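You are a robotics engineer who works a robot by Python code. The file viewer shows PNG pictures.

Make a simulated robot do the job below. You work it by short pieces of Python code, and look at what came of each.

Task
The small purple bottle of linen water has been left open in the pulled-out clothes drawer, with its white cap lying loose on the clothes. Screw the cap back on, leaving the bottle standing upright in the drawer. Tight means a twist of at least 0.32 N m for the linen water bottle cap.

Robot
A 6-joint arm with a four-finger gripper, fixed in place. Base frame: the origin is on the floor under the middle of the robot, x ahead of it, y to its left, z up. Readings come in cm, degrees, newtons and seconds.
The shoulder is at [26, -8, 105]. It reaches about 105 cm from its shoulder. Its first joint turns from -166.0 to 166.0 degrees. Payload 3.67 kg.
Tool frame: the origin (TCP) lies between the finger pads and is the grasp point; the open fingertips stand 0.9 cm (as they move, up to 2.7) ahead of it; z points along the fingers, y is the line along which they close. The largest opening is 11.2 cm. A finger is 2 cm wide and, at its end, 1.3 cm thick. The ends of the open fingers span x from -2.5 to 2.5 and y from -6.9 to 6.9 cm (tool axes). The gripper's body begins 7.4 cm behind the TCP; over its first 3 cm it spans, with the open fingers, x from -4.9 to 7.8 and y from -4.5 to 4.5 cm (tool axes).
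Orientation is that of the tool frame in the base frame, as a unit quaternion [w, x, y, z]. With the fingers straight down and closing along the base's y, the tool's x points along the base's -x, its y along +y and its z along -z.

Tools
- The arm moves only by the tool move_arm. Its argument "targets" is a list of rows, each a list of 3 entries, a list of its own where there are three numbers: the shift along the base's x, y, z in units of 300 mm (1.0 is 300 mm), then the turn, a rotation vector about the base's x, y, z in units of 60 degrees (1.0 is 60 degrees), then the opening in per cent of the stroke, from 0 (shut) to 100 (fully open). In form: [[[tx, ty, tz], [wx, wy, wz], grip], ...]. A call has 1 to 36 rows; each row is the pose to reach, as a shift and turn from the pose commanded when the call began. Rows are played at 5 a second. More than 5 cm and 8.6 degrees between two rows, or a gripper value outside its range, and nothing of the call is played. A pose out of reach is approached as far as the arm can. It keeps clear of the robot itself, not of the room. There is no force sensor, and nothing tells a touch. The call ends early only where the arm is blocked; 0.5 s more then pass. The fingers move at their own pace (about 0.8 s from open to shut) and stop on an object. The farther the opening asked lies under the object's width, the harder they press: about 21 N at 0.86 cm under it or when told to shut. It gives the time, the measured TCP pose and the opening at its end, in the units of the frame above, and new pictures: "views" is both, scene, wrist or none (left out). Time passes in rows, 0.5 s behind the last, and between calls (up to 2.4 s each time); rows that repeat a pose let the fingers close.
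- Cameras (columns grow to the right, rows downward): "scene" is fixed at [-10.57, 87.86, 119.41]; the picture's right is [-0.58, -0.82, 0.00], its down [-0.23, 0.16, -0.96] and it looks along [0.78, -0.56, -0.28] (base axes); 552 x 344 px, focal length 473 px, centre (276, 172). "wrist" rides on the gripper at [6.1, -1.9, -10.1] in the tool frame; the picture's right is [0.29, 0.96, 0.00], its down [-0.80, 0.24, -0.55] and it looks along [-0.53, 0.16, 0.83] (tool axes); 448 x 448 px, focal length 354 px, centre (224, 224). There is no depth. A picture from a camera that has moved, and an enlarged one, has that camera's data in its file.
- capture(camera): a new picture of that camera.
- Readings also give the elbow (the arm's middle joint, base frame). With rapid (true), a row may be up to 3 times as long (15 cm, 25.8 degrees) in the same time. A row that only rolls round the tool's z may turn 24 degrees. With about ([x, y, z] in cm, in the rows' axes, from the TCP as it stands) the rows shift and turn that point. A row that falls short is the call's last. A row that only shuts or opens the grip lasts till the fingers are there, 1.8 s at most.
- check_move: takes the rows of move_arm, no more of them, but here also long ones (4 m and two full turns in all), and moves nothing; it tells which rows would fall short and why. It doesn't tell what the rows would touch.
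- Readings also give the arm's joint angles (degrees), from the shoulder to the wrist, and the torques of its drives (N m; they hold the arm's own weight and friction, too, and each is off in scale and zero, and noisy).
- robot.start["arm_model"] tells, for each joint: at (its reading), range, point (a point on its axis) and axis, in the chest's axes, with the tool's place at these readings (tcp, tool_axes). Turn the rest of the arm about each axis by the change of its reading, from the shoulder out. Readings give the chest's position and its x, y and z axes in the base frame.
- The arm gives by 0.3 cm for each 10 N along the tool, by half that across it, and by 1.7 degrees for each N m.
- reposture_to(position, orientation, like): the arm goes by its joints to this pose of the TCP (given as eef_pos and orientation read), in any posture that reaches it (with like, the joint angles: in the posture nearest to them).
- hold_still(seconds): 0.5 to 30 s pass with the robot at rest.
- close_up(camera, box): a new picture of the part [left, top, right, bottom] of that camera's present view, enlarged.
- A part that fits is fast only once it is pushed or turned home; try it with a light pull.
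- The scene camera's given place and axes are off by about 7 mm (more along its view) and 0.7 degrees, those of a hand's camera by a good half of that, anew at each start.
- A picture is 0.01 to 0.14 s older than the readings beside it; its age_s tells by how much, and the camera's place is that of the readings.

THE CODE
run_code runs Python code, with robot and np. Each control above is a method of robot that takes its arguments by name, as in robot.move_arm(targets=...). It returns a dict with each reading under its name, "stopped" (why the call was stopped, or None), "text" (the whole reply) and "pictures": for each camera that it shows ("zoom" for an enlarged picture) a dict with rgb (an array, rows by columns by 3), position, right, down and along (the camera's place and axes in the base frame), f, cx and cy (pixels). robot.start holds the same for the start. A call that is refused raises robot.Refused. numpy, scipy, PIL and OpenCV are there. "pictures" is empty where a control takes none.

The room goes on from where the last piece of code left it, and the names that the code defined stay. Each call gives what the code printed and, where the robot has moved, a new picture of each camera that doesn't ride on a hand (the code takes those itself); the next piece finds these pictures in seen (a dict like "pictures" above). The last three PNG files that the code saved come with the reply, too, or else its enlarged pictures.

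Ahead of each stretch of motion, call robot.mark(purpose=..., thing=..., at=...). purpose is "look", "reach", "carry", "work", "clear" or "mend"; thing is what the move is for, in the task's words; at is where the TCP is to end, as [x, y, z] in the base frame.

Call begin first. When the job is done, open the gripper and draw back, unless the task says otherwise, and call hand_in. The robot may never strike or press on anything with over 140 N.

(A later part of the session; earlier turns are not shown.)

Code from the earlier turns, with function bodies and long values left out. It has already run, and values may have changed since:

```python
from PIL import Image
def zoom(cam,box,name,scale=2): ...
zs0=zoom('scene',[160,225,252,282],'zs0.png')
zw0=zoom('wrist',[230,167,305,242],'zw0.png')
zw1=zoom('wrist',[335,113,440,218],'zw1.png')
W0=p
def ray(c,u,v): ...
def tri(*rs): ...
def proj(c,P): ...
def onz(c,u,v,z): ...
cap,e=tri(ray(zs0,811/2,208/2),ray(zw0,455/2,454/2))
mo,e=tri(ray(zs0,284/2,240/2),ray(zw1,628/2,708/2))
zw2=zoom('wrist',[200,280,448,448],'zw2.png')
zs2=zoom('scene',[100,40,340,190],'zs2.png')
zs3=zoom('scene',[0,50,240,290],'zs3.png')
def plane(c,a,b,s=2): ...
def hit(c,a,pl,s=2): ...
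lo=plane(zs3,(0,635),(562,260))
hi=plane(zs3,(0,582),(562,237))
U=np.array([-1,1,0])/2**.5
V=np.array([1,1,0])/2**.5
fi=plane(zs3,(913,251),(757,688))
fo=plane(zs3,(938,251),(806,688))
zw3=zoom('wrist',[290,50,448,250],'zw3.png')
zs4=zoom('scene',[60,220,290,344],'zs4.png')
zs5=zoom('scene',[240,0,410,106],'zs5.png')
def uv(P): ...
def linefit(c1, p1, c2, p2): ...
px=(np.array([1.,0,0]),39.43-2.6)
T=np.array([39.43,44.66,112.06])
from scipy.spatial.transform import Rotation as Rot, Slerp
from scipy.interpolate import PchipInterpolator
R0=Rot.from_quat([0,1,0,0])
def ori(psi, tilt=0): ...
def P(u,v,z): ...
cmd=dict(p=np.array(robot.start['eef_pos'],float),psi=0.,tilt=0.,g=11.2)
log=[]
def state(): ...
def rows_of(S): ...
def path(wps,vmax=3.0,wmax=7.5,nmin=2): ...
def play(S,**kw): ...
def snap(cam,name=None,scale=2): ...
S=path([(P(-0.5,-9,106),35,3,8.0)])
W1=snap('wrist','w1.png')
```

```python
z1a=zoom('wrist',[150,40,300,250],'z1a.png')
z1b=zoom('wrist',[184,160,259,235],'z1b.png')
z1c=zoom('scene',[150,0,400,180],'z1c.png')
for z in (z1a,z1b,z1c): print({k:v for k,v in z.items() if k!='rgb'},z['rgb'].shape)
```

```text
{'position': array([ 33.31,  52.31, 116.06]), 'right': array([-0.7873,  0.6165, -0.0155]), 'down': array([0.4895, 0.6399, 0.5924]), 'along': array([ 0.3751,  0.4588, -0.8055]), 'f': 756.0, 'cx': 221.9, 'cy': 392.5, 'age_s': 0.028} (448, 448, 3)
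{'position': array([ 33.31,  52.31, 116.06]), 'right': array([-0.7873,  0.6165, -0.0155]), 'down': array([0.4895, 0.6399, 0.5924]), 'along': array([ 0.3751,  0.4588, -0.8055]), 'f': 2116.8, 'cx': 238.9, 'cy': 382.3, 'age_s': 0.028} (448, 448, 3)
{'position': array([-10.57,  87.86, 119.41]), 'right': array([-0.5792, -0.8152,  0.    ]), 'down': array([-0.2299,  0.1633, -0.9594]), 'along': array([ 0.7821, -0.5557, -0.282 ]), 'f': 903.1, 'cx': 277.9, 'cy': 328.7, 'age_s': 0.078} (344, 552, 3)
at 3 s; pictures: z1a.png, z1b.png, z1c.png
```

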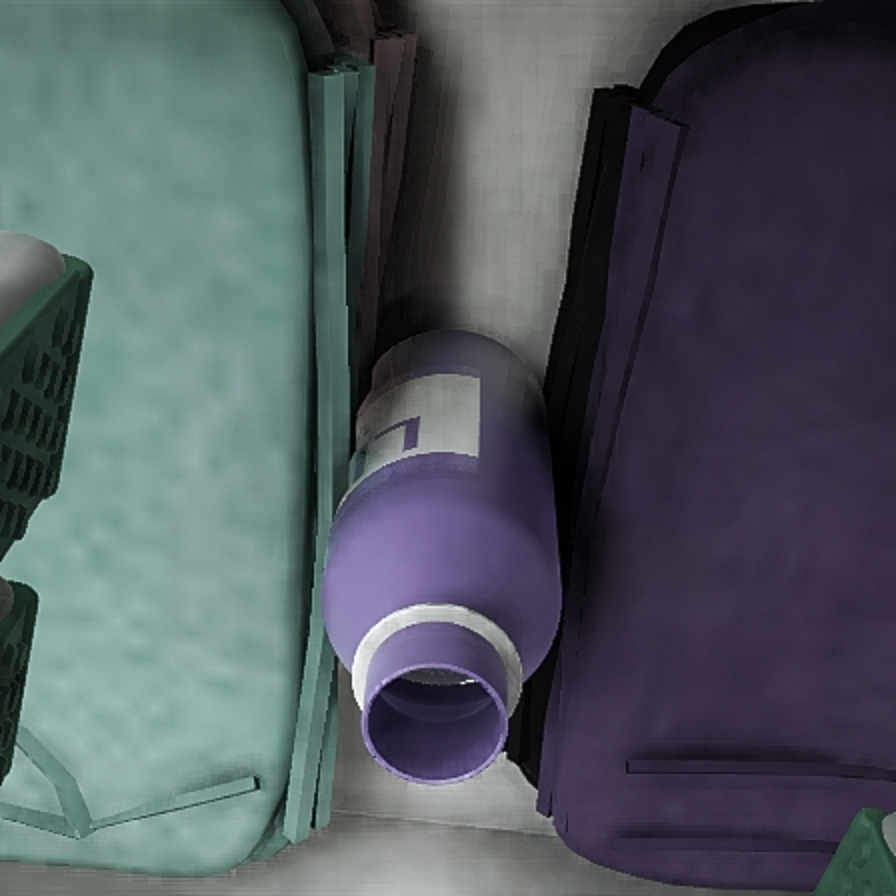

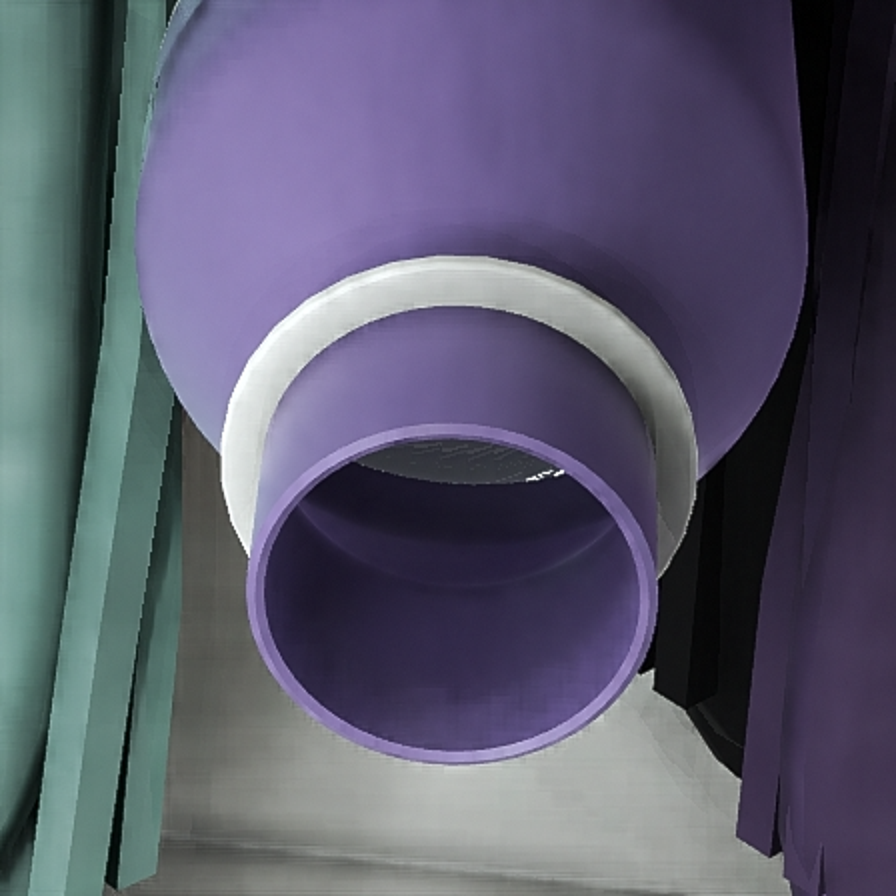

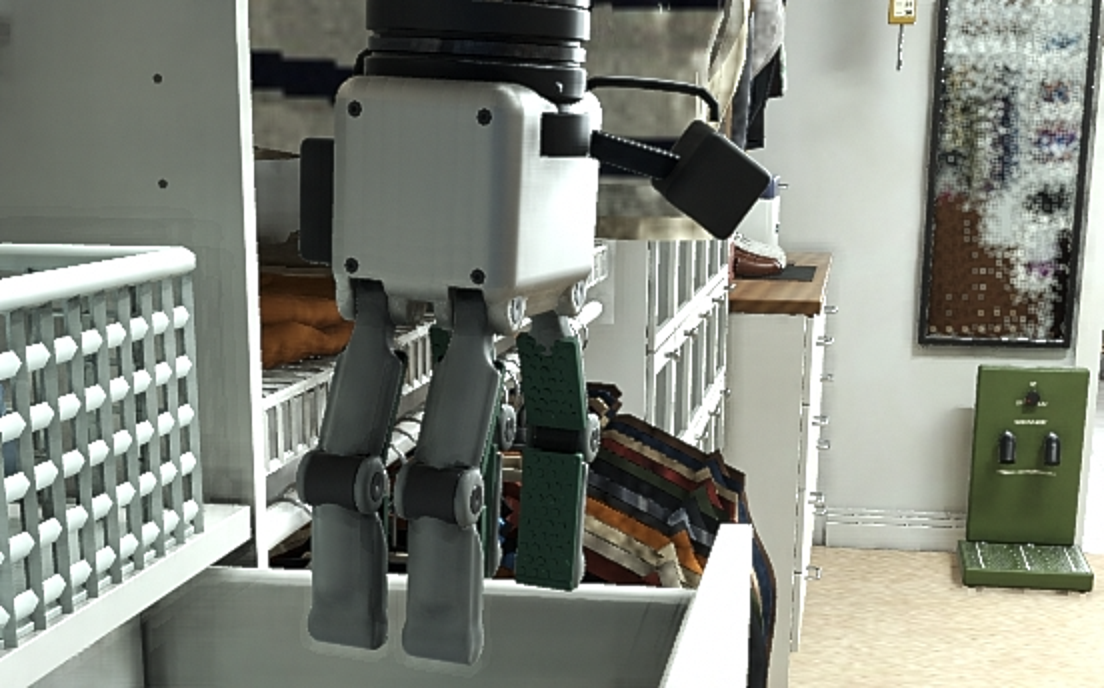

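```python
m3,e=tri(ray(zs0,284/2,240/2),ray(zw1,628/2,708/2),ray(z1b,452/2,593/2));print(m3,uv(m3),e)
m2,e=tri(ray(zs0,284/2,240/2),ray(z1b,452/2,593/2));print(m2,uv(m2),e)
m4,e=tri(ray(zw1,628/2,708/2),ray(z1b,452/2,593/2));print(m4,uv(m4),e)
print('neck dia',410/2/z1b['f']*((m3-z1b['position'])@z1b['along']))
z1d=zoom('wrist',[140,290,360,448],'z1d.png')
z1e=zoom('wrist',[0,0,448,130],'z1e.png')
print('shelf lower',linefit(zs3,[(0,635),(562,260)],W1,[(280,673),(680,712)]))
print('shelf upper',linefit(zs3,[(0,582),(562,237)],W1,[(290,712),(680,747)]))
print('front inner',linefit(zs3,[(913,251),(757,688)],W1,[(430,3),(896,65)]), linefit(zw3,[(0,418),(836,0)],W1,[(430,3),(896,65)]))
print('floor/back', [uv(onz(z1a,420/2,820/2,z)) for z in (76,77,78)])
for z in (76.5,77,77.5): print('base front',z,uv(onz(z1a,455/2,331/2,z)))
```

```text
[43.71280544 64.50195049 92.32783377] [ 1.200e-01 -3.000e-02  9.233e+01] [np.float64(0.08230992552524947), np.float64(0.15010582025401764), np.float64(0.1323050036144357)]
[43.55711827 64.52348573 92.38277522] [ 0.24 -0.13 92.38] [np.float64(0.039650192070829066), np.float64(0.039650192070814494)]
[44.11329763 65.12301521 91.39176234] [ 0.27  0.69 91.39] [np.float64(0.09170657037146814), np.float64(0.09170657037148144)]
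neck dia 2.770910769367217
shelf lower [ -0.91 105.48]
shelf upper [ -4.68 108.87]
front inner [-14.7   98.41] [-14.83 100.27]
floor/back [array([ 1.18, 14.86, 76.  ]), array([ 1.12, 14.09, 77.  ]), array([ 1.06, 13.32, 78.  ])]
base front 76.5 [ 0.24 -1.97 76.5 ]
base front 77 [ 0.22 -2.15 77.  ]
base front 77.5 [ 0.21 -2.33 77.5 ]
at 3 s; pictures: z1d.png, z1e.png
```

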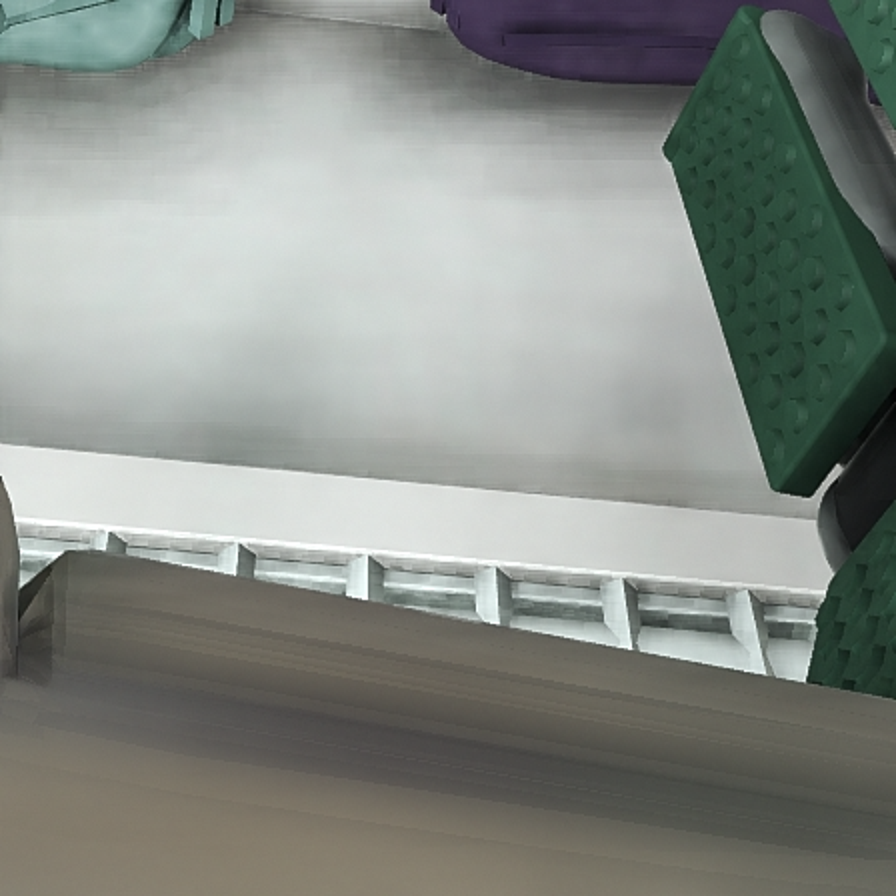

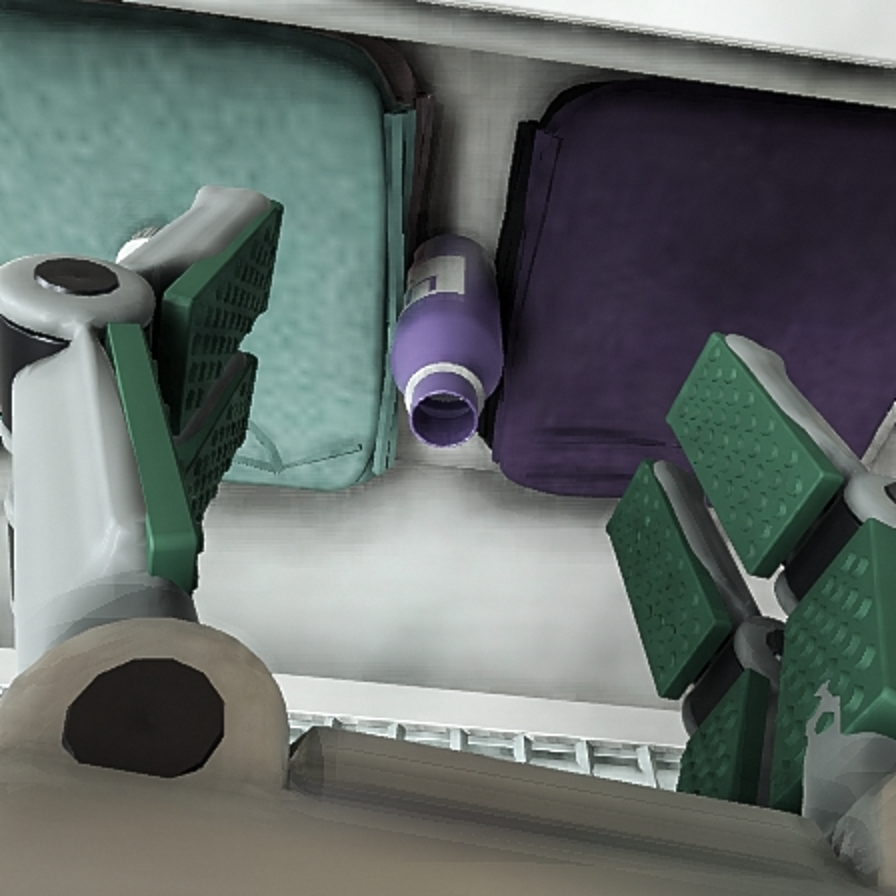

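```python
def linefitV(obs):
    A=[];b=[]
    for c,ps in obs:
        for a in ps:
            o,d=ray(c,a[0]/2,a[1]/2);n=np.cross(d,V);n/=np.linalg.norm(n)
            A.append([n@U,n[2]]);b.append(n@o-n@U*(mo@U))
    return np.linalg.lstsq(np.array(A),np.array(b),rcond=None)[0].round(2)
sw=linefitV([(zs2,[(470,512),(965,536)]),(W0,[(135,495),(355,720)])]);print('side wall inner top u,z',sw)
for du in (0,-1.5,-3):
    pl=(U,U@mo+sw[0]+du)
    print(du,'shelf end',uv(hit(zs2,(441,425),pl)),uv(hit(zs2,(441,463),pl)),'front top',uv(hit(zs2,(1006,446),pl)),uv(hit(zs2,(1045,447),pl)),'back corner',uv(hit(zs2,(317,600),pl)))
zr=zoom('scene',[0,120,200,245],'zr.png')
for v in (5,6,7,8,9):
    pl=(V,V@mo+v)
    print(v,'W1',[tuple(uv(hit(z1d,a,pl))[[0,2]].tolist()) for a in [(108,532),(237,543),(366,555),(495,567),(622,578),(747,590)]])
    print(v,'W0',[tuple(uv(hit(zw2,a,pl))[[0,2]].tolist()) for a in [(234,646),(312,623),(393,598),(478,573),(566,546)]])
    print(v,'S',[tuple(uv(hit(zs3,a,pl))[[0,2]].tolist()) for a in [(82,523),(128,496),(172,470),(210,446),(245,426),(277,407),(307,388),(334,372),(358,357),(383,341),(405,328),(426,314),(444,303),(462,292),(479,282),(495,272),(510,263),(524,254)]])
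```

```text
side wall inner top u,z [-28.52  97.77]
0 shelf end [-28.52   7.52 101.46] [-28.52   7.6   99.87] front top [-28.52 -15.62 101.42] [-28.52 -17.14 101.43] back corner [-28.52  13.39  93.71]
-1.5 shelf end [-30.02   8.05 101.14] [-30.02   8.13  99.51] front top [-30.02 -15.5  101.09] [-30.02 -17.06 101.11] back corner [-30.02  14.02  93.25]
-3 shelf end [-31.52   8.57 100.82] [-31.52   8.66  99.16] front top [-31.52 -15.39 100.77] [-31.52 -16.97 100.78] back corner [-31.52  14.66  92.79]
5 W1 [(-2.56, 102.75), (-0.5, 102.76), (1.59, 102.78), (3.69, 102.8), (5.78, 102.81), (7.86, 102.83)]
5 W0 [(-18.52, 103.02), (-16.4, 103.04), (-14.27, 103.04), (-12.12, 103.07), (-9.97, 103.07)]
5 S [(21.99, 103.17), (19.83, 103.15), (17.54, 103.13), (15.36, 103.17), (13.19, 103.13), (11.01, 103.11), (8.79, 103.15), (6.63, 103.14), (4.57, 103.16), (2.25, 103.2), (0.06, 103.19), (-2.19, 103.25), (-4.23, 103.26), (-6.41, 103.27), (-8.59, 103.26), (-10.77, 103.28), (-12.94, 103.28), (-15.09, 103.31)]
6 W1 [(-2.63, 102.12), (-0.47, 102.12), (1.72, 102.15), (3.92, 102.17), (6.11, 102.17), (8.29, 102.2)]
6 W0 [(-18.91, 102.33), (-16.71, 102.36), (-14.51, 102.35), (-12.28, 102.38), (-10.05, 102.38)]
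6 S [(20.76, 102.57), (18.52, 102.54), (16.15, 102.52), (13.89, 102.56), (11.63, 102.52), (9.38, 102.51), (7.07, 102.54), (4.84, 102.53), (2.69, 102.55), (0.29, 102.59), (-1.98, 102.58), (-4.31, 102.65), (-6.43, 102.66), (-8.69, 102.67), (-10.95, 102.66), (-13.22, 102.68), (-15.47, 102.68), (-17.69, 102.72)]
7 W1 [(-2.7, 101.49), (-0.44, 101.49), (1.85, 101.51), (4.15, 101.54), (6.44, 101.54), (8.72, 101.57)]
7 W0 [(-19.29, 101.64), (-17.02, 101.67), (-14.74, 101.67), (-12.43, 101.7), (-10.13, 101.7)]
7 S [(19.53, 101.96), (17.21, 101.94), (14.76, 101.92), (12.42, 101.96), (10.08, 101.92), (7.74, 101.9), (5.35, 101.94), (3.04, 101.93), (0.82, 101.95), (-1.68, 101.99), (-4.02, 101.98), (-6.44, 102.05), (-8.64, 102.06), (-10.97, 102.07), (-13.32, 102.06), (-15.67, 102.08), (-17.99, 102.08), (-20.3, 102.12)]
8 W1 [(-2.77, 100.85), (-0.41, 100.86), (1.98, 100.88), (4.38, 100.91), (6.77, 100.91), (9.15, 100.94)]
8 W0 [(-19.68, 100.96), (-17.33, 100.98), (-14.97, 100.98), (-12.59, 101.01), (-10.21, 101.01)]
8 S [(18.3, 101.36), (15.9, 101.33), (13.37, 101.31), (10.94, 101.35), (8.52, 101.31), (6.1, 101.3), (3.63, 101.33), (1.24, 101.32), (-1.06, 101.34), (-3.64, 101.39), (-6.07, 101.38), (-8.56, 101.45), (-10.84, 101.46), (-13.26, 101.47), (-15.68, 101.46), (-18.11, 101.48), (-20.52, 101.48), (-22.9, 101.52)]
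9 W1 [(-2.83, 100.22), (-0.38, 100.22), (2.11, 100.25), (4.61, 100.27), (7.1, 100.28), (9.58, 100.31)]
9 W0 [(-20.06, 100.27), (-17.64, 100.3), (-15.2, 100.29), (-12.74, 100.32), (-10.28, 100.32)]
9 S [(17.07, 100.75), (14.59, 100.73), (11.97, 100.71), (9.47, 100.75), (6.97, 100.7), (4.47, 100.69), (1.92, 100.73), (-0.56, 100.72), (-2.93, 100.74), (-5.6, 100.79), (-8.11, 100.77), (-10.69, 100.84), (-13.04, 100.86), (-15.54, 100.87), (-18.05, 100.86), (-20.56, 100.88), (-23.05, 100.88), (-25.51, 100.92)]
at 3 s; pictures: zr.png
```

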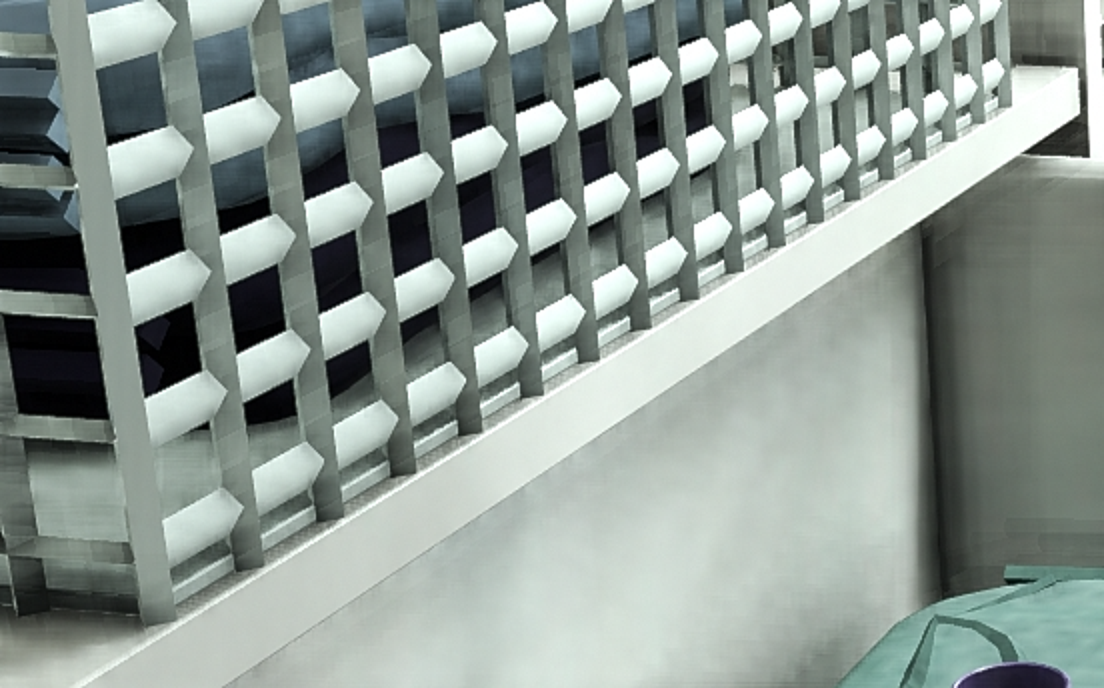

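```python
capxy=cap[:2]+np.array([-0.05,0.03])
robot.mark(purpose='reach',thing='white cap',at=[float(capxy[0]),float(capxy[1]),88.3])
S=path([(P(-8.5,-4.6,101.5),92,0,6.5),(np.r_[capxy,92.5],145,0,6.0)],wmax=8.0)
print(len(S),robot.check_move(targets=rows_of(S))['text'])
r=play(S)
W2=snap('wrist','w2.png');S2=snap('scene','s2.png')
c=proj(W2,cap);print(c)
z2a=zoom('wrist',[int(c[0]-75),int(c[1]-85),int(c[0]+75),int(c[1]+65)],'z2a.png')
```

```text
16 every row is in reach
t 6.8 stopped None pos [51.21, 53.42, 92.61] uv [-13.02  -2.57  92.61] err [-0.2  -0.15  0.11] rot err [-0.26  0.32  0.09] w 6.03
 q [-73.6, 43.3, 0.0, 78.7, 0.1, 58.2, -71.5] tau [0.29, -23.22, 0.41, -14.57, -0.85, -0.28, 0.13]
[219.31375627 144.80827729]
at 7 s; pictures: scene, w2.png, s2.png, z2a.png
```

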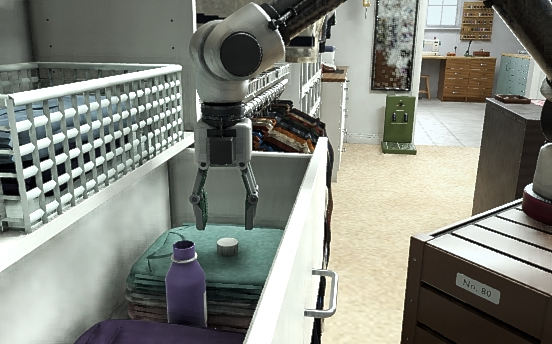

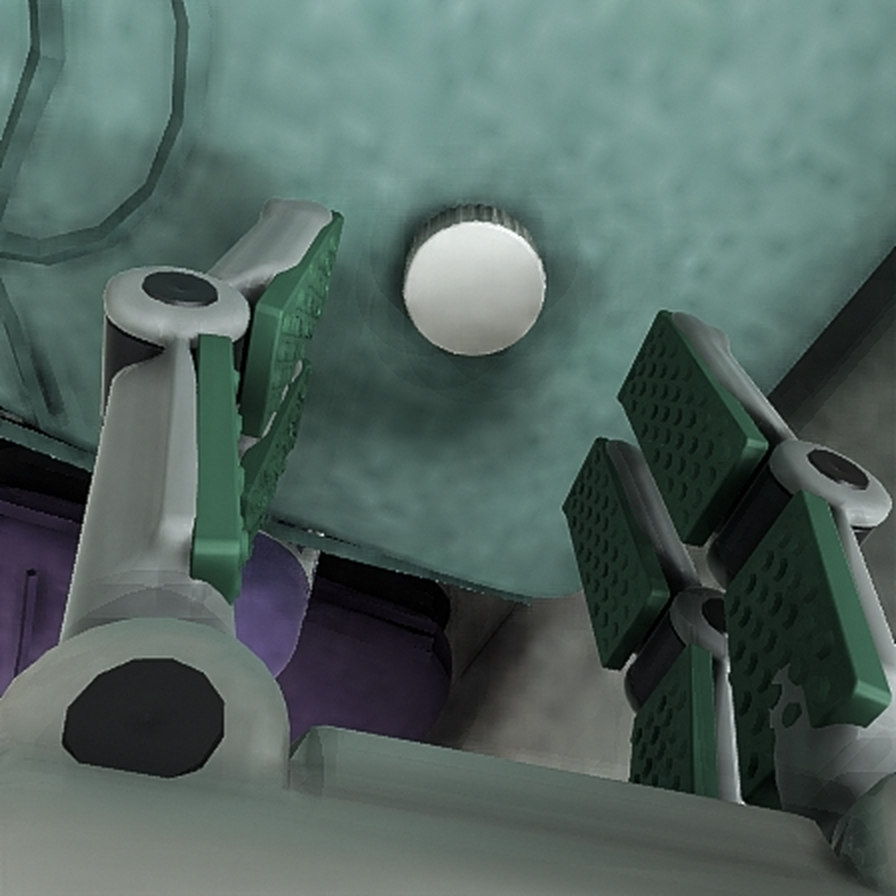

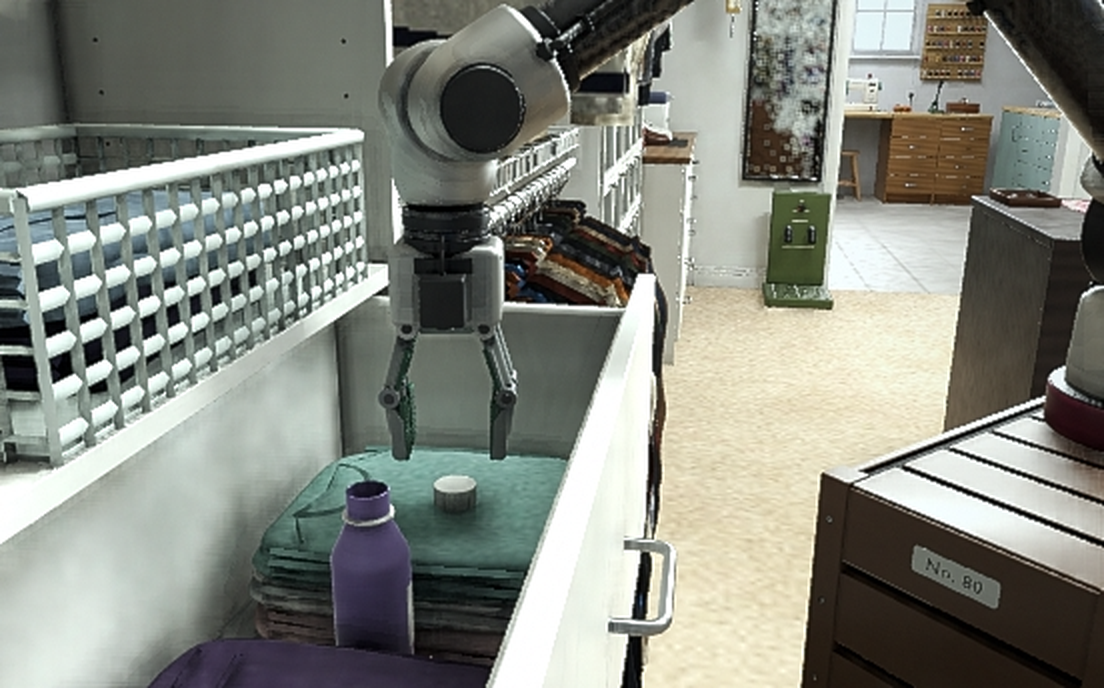

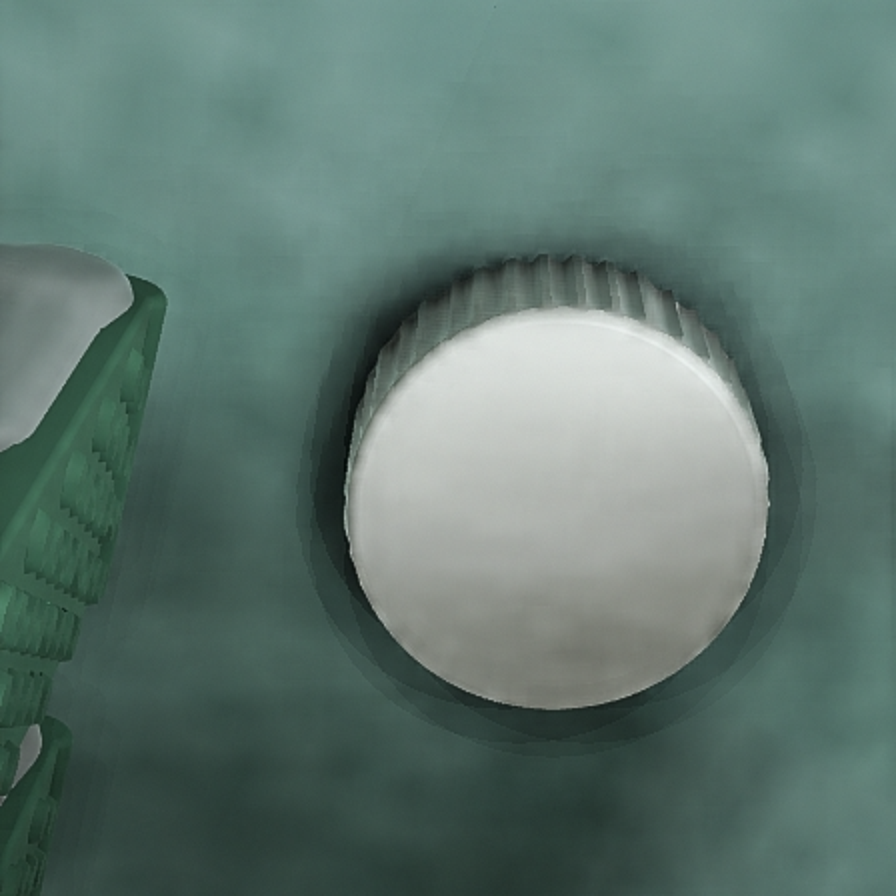

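```python
z2b=zoom('wrist',[260,140,385,265],'z2b.png')
z2c=zoom('wrist',[105,90,225,210],'z2c.png')
z2d=zoom('scene',[160,185,280,262],'z2d.png')
R2=log[-1];R1=log[-2]
```

```text
at 7 s; pictures: z2b.png, z2c.png, z2d.png
```

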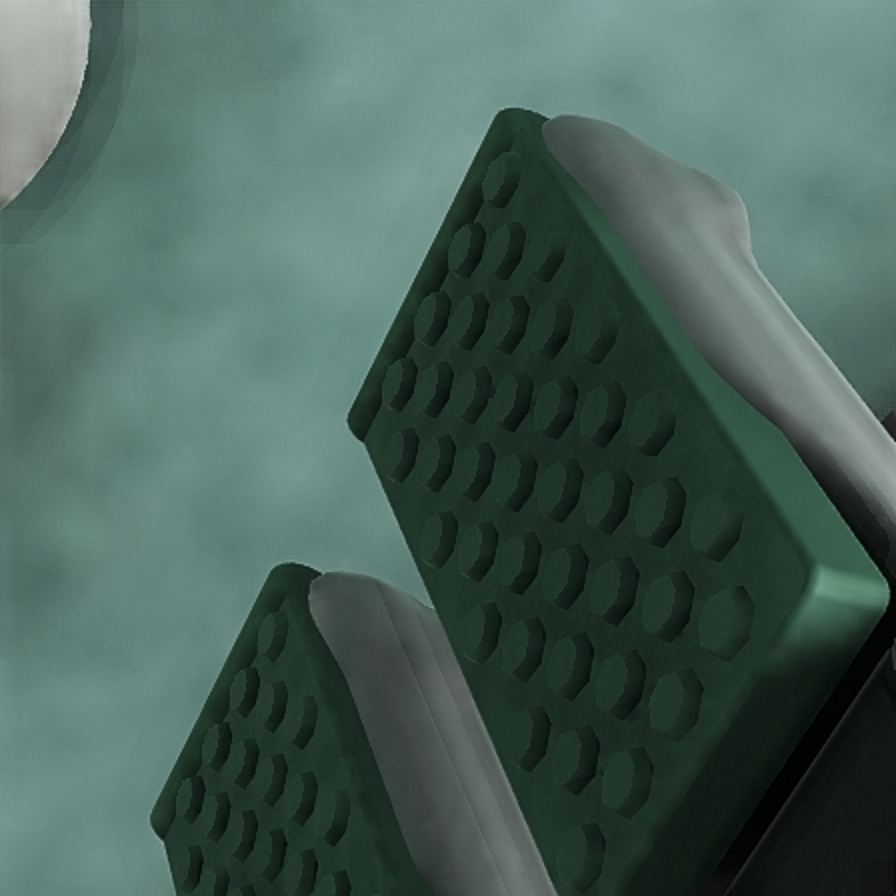

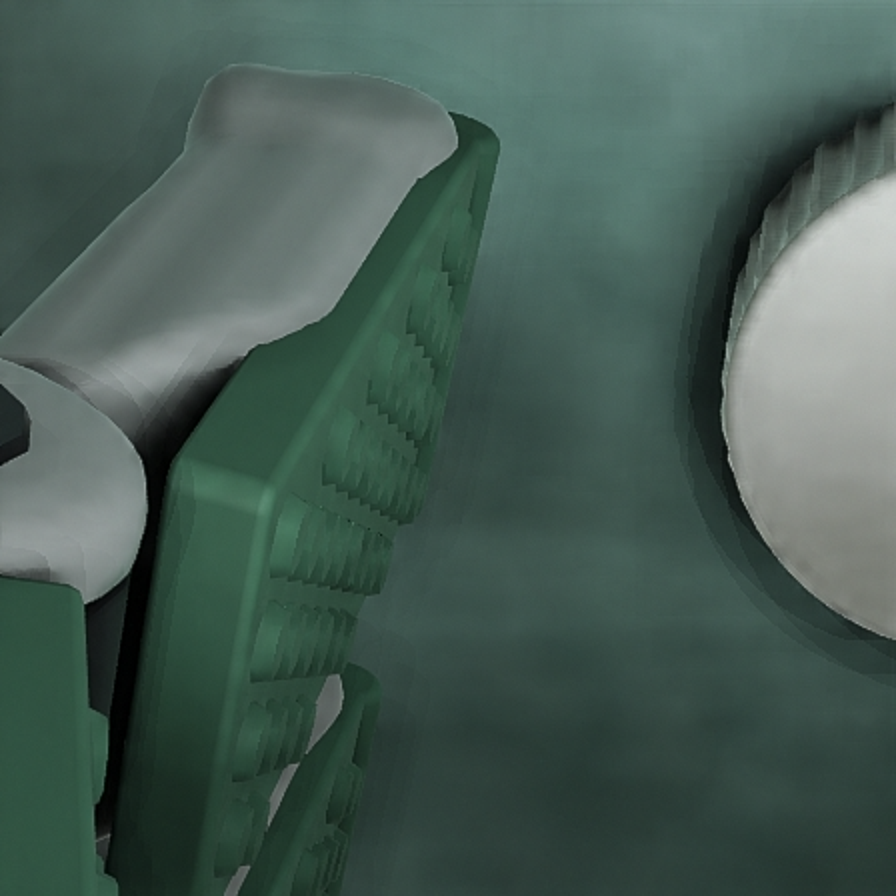

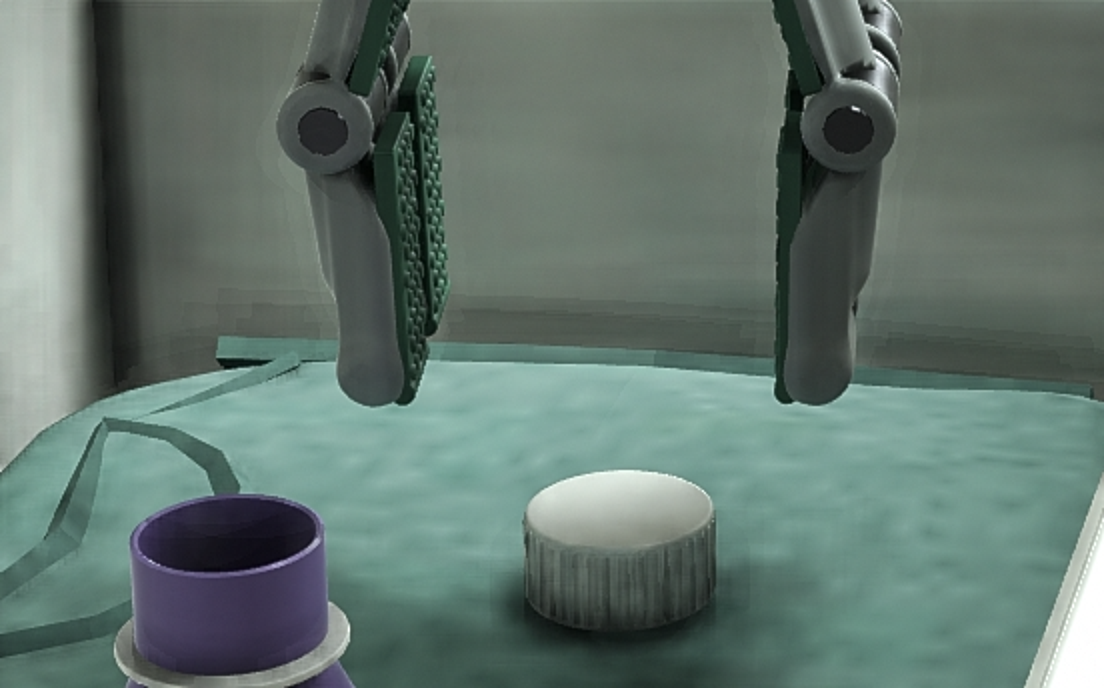

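```python
from scipy.optimize import least_squares
def pose(r):
    q=r['orientation'];return np.array(r['eef_pos'],float),Rot.from_quat([q[1],q[2],q[3],q[0]]).as_matrix()
def corr(c,dp,dr):
    Rm=Rot.from_rotvec(dr,degrees=True).as_matrix()
    d=dict(c);d['position']=c['position']+dp
    for k in('right','down','along'): d[k]=Rm@c[k]
    return d
th=np.linspace(0,2*np.pi,180,endpoint=False)
def circ(c,C,r,Rm=np.eye(3)):
    p=proj(c,C+r*np.stack([np.cos(th),np.sin(th),0*th],1)@Rm.T)*2
    return np.array([p[:,0].min(),p[:,0].max(),p[:,1].min(),p[:,1].max()])
poses=[pose(robot.start),pose(R1),pose(R2)]
def unpack(x): return dict(wp=x[0:3],wr=x[3:6],sp=x[6:9],sr=x[9:12],cap=x[12:15],mo=x[15:18],rc=x[18],rn=x[19],zt=x[20],hy=x[21],xo=x[22],xi=x[23],k=x[24:28],n=x[28:46].reshape(3,6))
def res(x):
    a=unpack(x);o=[a['wp']/.25,a['wr']/.3,a['sp']/.55,a['sr']/.5,[(a['zt']-2.5)/.1,(a['hy']-3.05)/.06,(a['xo']-2.48)/.05,(a['xi']-.52)/.05],(a['n'][:,:3]/.04).ravel(),(a['n'][:,3:]/.1).ravel()]
    def wc(c,i): Rm=poses[i][1];return corr(c,Rm@a['wp']+a['n'][i,:3],Rm@a['wr']+a['n'][i,3:])
    sc=lambda c:corr(c,a['sp'],a['sr'])
    def tp(i,q): return poses[i][0]+a['n'][i,:3]+poses[i][1]@np.array(q)
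    o+=[(circ(sc(zs0),a['cap'],a['rc'])-[682,940,152,266])/2,(circ(wc(zw0,0),a['cap'],a['rc'])-[281,630,303,604])/2.5,(circ(wc(z2a,2),a['cap'],a['rc'])-[345,769,307,710])/3]
    o+=[(circ(sc(zs0),a['mo'],a['rn'])-[153,415,184,298])/2,(circ(wc(z1b,1),a['mo'],a['rn'])-[247,657,423,764])/2.5,(circ(wc(zw1,0),a['mo'],a['rn'])[:3]-[498,757,598])/2.5]
    xo,xi,hy,zt=a['xo'],a['xi'],a['hy'],a['zt']
    for c,px_,q in [(z2b,(500,105),(xo,hy,zt)),(z2b,(345,428),(xi,hy,zt)),(z2b,(276,560),(-xi,hy,zt)),(z2b,(148,825),(-xo,hy,zt)),(z2c,(502,135),(xo,-hy,zt)),(z2c,(412,525),(xi,-hy,zt)),(z2c,(382,678),(-xi,-hy,zt))]:
        o.append((proj(corr(c,poses[2][1]@a['wp'],poses[2][1]@a['wr']),poses[2][0]+poses[2][1]@np.array(q))*2-px_)/8)
    for px_,q in [((414,405),(-xo,-hy,zt)),((776,404),(-xo,hy,zt))]: o.append((proj(sc(z2d),tp(2,q))*2-px_)/4)
    k=a['k']
    for px_,q in [((365,365),(2.5,k[0],k[1])),((888,352),(2.5,-k[0],k[1])),((408,632),(xo,5.65,0.9))]: o.append((proj(sc(zs5),tp(0,q))*2-px_)/5)
    o.append((k-[7.1,-4.2,0,0])/.3)
    return np.concatenate([np.ravel(v) for v in o])
x0=np.r_[np.zeros(12),cap,mo,1.7,1.42,2.5,3.05,2.48,.52,7.1,-4.2,0,0,np.zeros(18)]
sol=least_squares(res,x0);A_=unpack(sol.x);sd=unpack(np.sqrt(np.diag(np.linalg.inv(sol.jac.T@sol.jac))))
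for k in A_: print(k,np.round(A_[k],2),np.round(sd[k],2) if k!='n' else '')
print(np.round(sol.fun[34:],1))
```

```text
wp [ 0.43 -0.41  0.  ] [0.06 0.05 0.11]
wr [ 0.28 -0.2   0.28] [0.16 0.16 0.17]
sp [ 1.52 -0.58 -0.21] [0.26 0.3  0.25]
sr [-0.46  0.73 -0.07] [0.2  0.21 0.23]
cap [51.59 53.05 86.57] [0.05 0.05 0.11]
mo [43.81 64.02 92.1 ] [0.05 0.06 0.11]
rc 1.7 0.01
rn 1.4 0.01
zt 2.55 0.09
hy 3.07 0.02
xo 2.53 0.03
xi 0.48 0.02
k [ 6.94 -4.16 -0.   -0.  ] [0.1  0.11 0.3  0.3 ]
n [[ 0.01 -0.02  0.02  0.01 -0.08 -0.04]
 [-0.   -0.02 -0.01 -0.05  0.01 -0.01]
 [-0.01  0.03 -0.02  0.04  0.02 -0.01]] 
[ 0.4 -0.3  1.2 -0.9 -0.3  0.   0.2  0.  -0.3  0.1 -0.3  0.6 -0.  -0.
  0.5 -0.5 -0.3  0.2 -0.1 -0.1  0.2  0.   0.2  0.1 -0.1 -0.2 -0.2  0.2
  0.   0.3 -0.7 -0.5  0.1  0.7 -0.5  0.2  0.3  0.1 -0.9  0.2 -0.4 -0.7
 -0.1 -0.6  0.   0.3  0.7 -0.5  0.1 -0.  -0. ]
at 7 s; pictures: none, as the robot has not moved
```

```python
CAP=A_['cap'].copy();MO=A_['mo'].copy()
off=np.array([-0.19,-0.13,0.14])
g=np.r_[CAP[:2],87.95]-off
robot.mark(purpose='reach',thing='white cap',at=[float(x) for x in g+off])
S=path([(g+[0,0,1.6],145,0,5.2),(g,145,0,4.6)],vmax=1.8)
S=np.vstack([S,np.r_[g,145,0,4.6],np.r_[g,145,0,0]])
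r=play(S)
W3=snap('wrist','w3.png')
z3a=zoom('scene',[160,205,280,282],'z3a.png')
z3b=zoom('wrist',[140,110,310,280],'z3b.png')
```

```text
t 9.5 stopped None pos [51.57, 53.1, 88.13] uv [-13.5   -2.54  88.13] err [-0.21 -0.08  0.32] rot err [-0.15  0.29  0.09] w 3.22
 q [-73.3, 46.2, 0.0, 81.1, 0.1, 52.9, -71.8] tau [0.95, -23.07, 0.28, -13.62, -0.68, -0.15, 0.06]
at 10 s; pictures: scene, w3.png, z3a.png, z3b.png
```

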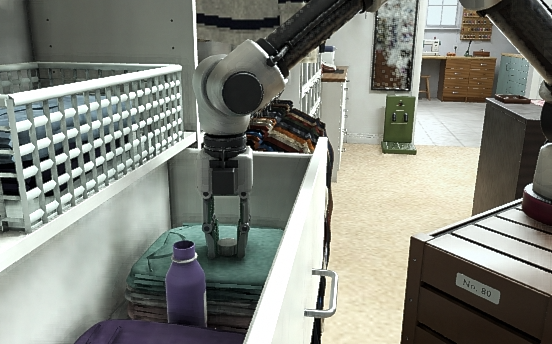

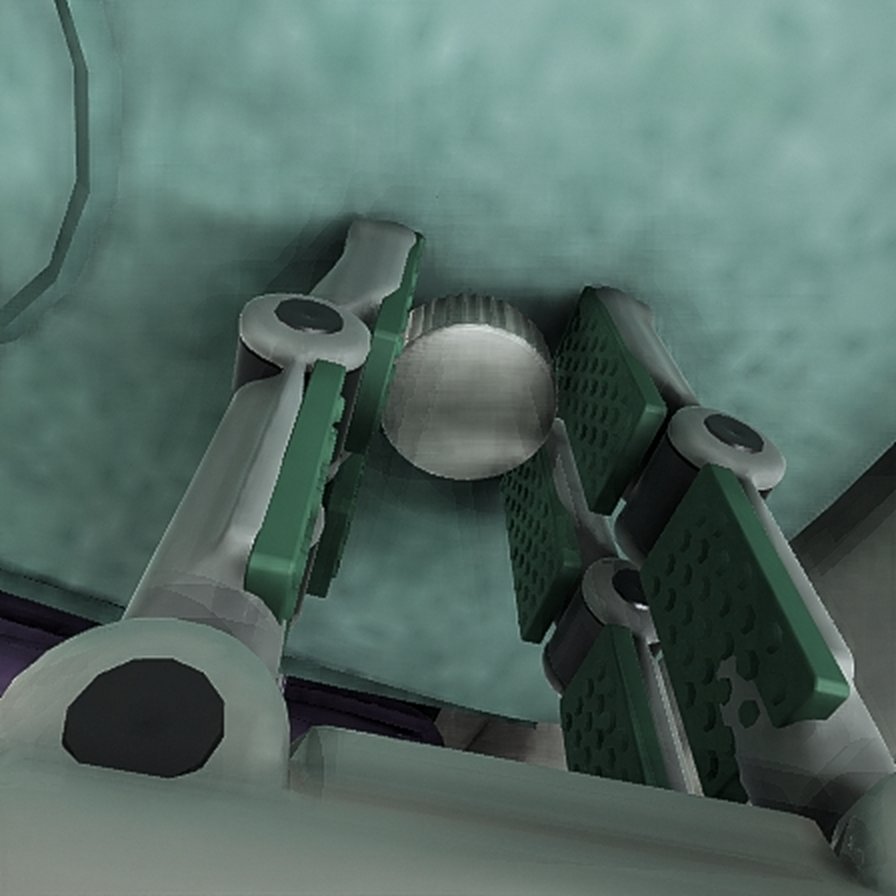

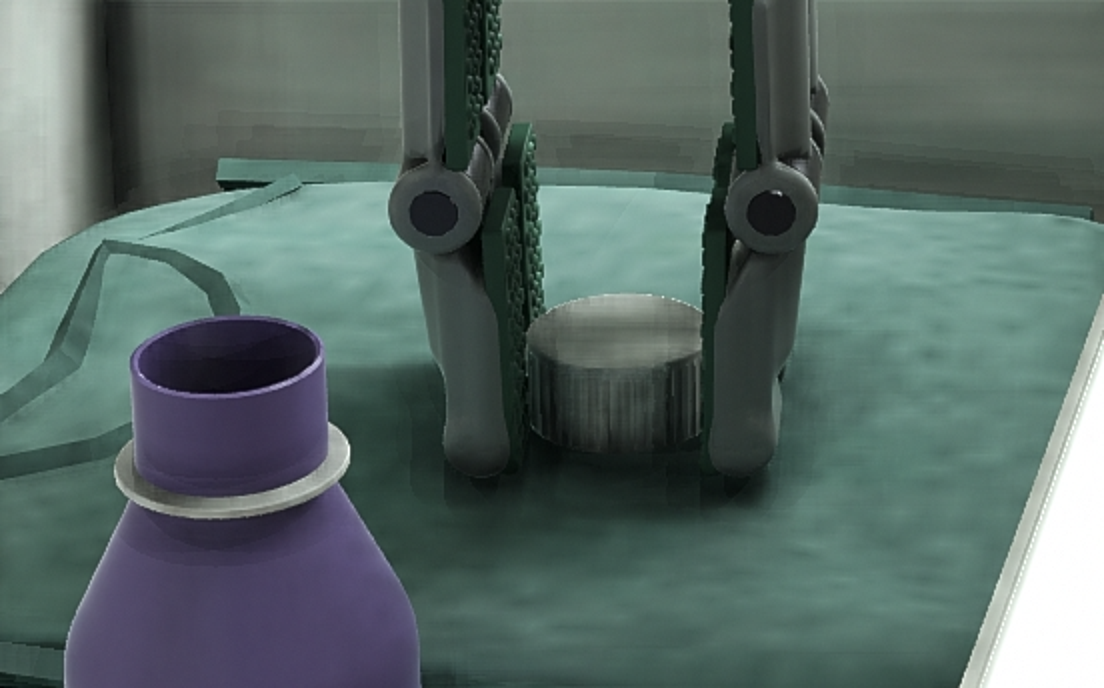

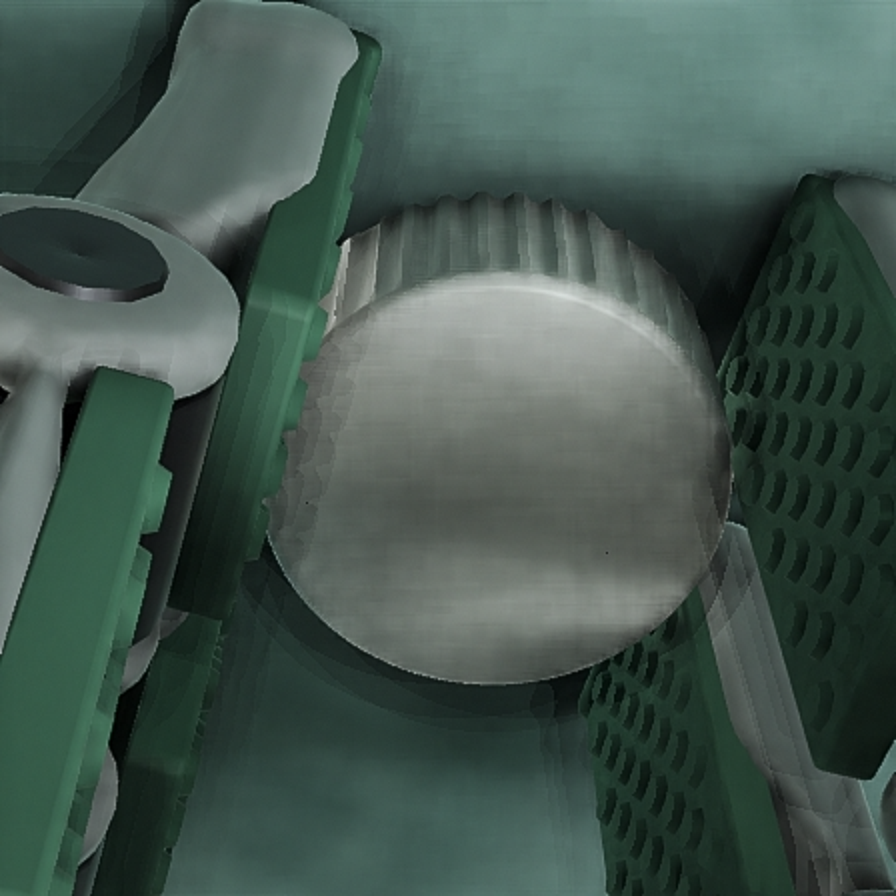

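```python
def wcam(c,r):
    Rm=pose(r)[1];return corr(c,Rm@A_['wp'],Rm@A_['wr'])
def scam(c): return corr(c,A_['sp'],A_['sr'])
R3=log[-1];p3,M3=pose(R3)
f=least_squares(lambda x:(circ(wcam(z3b,R3),x,A_['rc'])[1:]-[735,270,685]).tolist()+[(x[2]-CAP[2])*100],CAP)
print('cap now',f.x,'in tool',M3.T@(f.x-p3),f.fun)
hov=np.r_[MO[:2],96.3]-off
robot.mark(purpose='carry',thing='white cap',at=[float(MO[0]),float(MO[1]),94.4])
c0=cmd['p'].copy()
S=path([(c0+[0,0,3.0],145,0,0),(c0+(hov-c0)*[.25,.25,0]+[0,0,7.6],146,0,0),(c0+(hov-c0)*[.7,.7,0]+[0,0,9.4],147,0,0),(hov,148,0,0)],vmax=2.6)
print(len(S))
r=play(S);R4=r
W4=snap('wrist','w4.png')
z4a=zoom('scene',[140,205,232,262],'z4a.png')
z4b=zoom('wrist',[140,90,310,260],'z4b.png')
```

```text
cap now [51.61913142 52.99396659 86.57492788] in tool [0.10504287 0.0510307  1.55507817] [ 4.16343576e-04  6.90168315e-01 -9.17522671e-01  2.85470283e-01]
10
t 11.9 stopped None pos [43.86, 63.99, 96.5] uv [-0.35 -0.29 96.5 ] err [-0.14 -0.16  0.34] rot err [-0.16  0.28 -0.05] w 3.13
 q [-81.5, 53.6, 0.0, 52.5, 0.1, 73.9, -66.4] tau [1.54, -25.87, 0.36, -15.46, -0.83, -0.17, 0.06]
at 12 s; pictures: scene, w4.png, z4a.png, z4b.png
```

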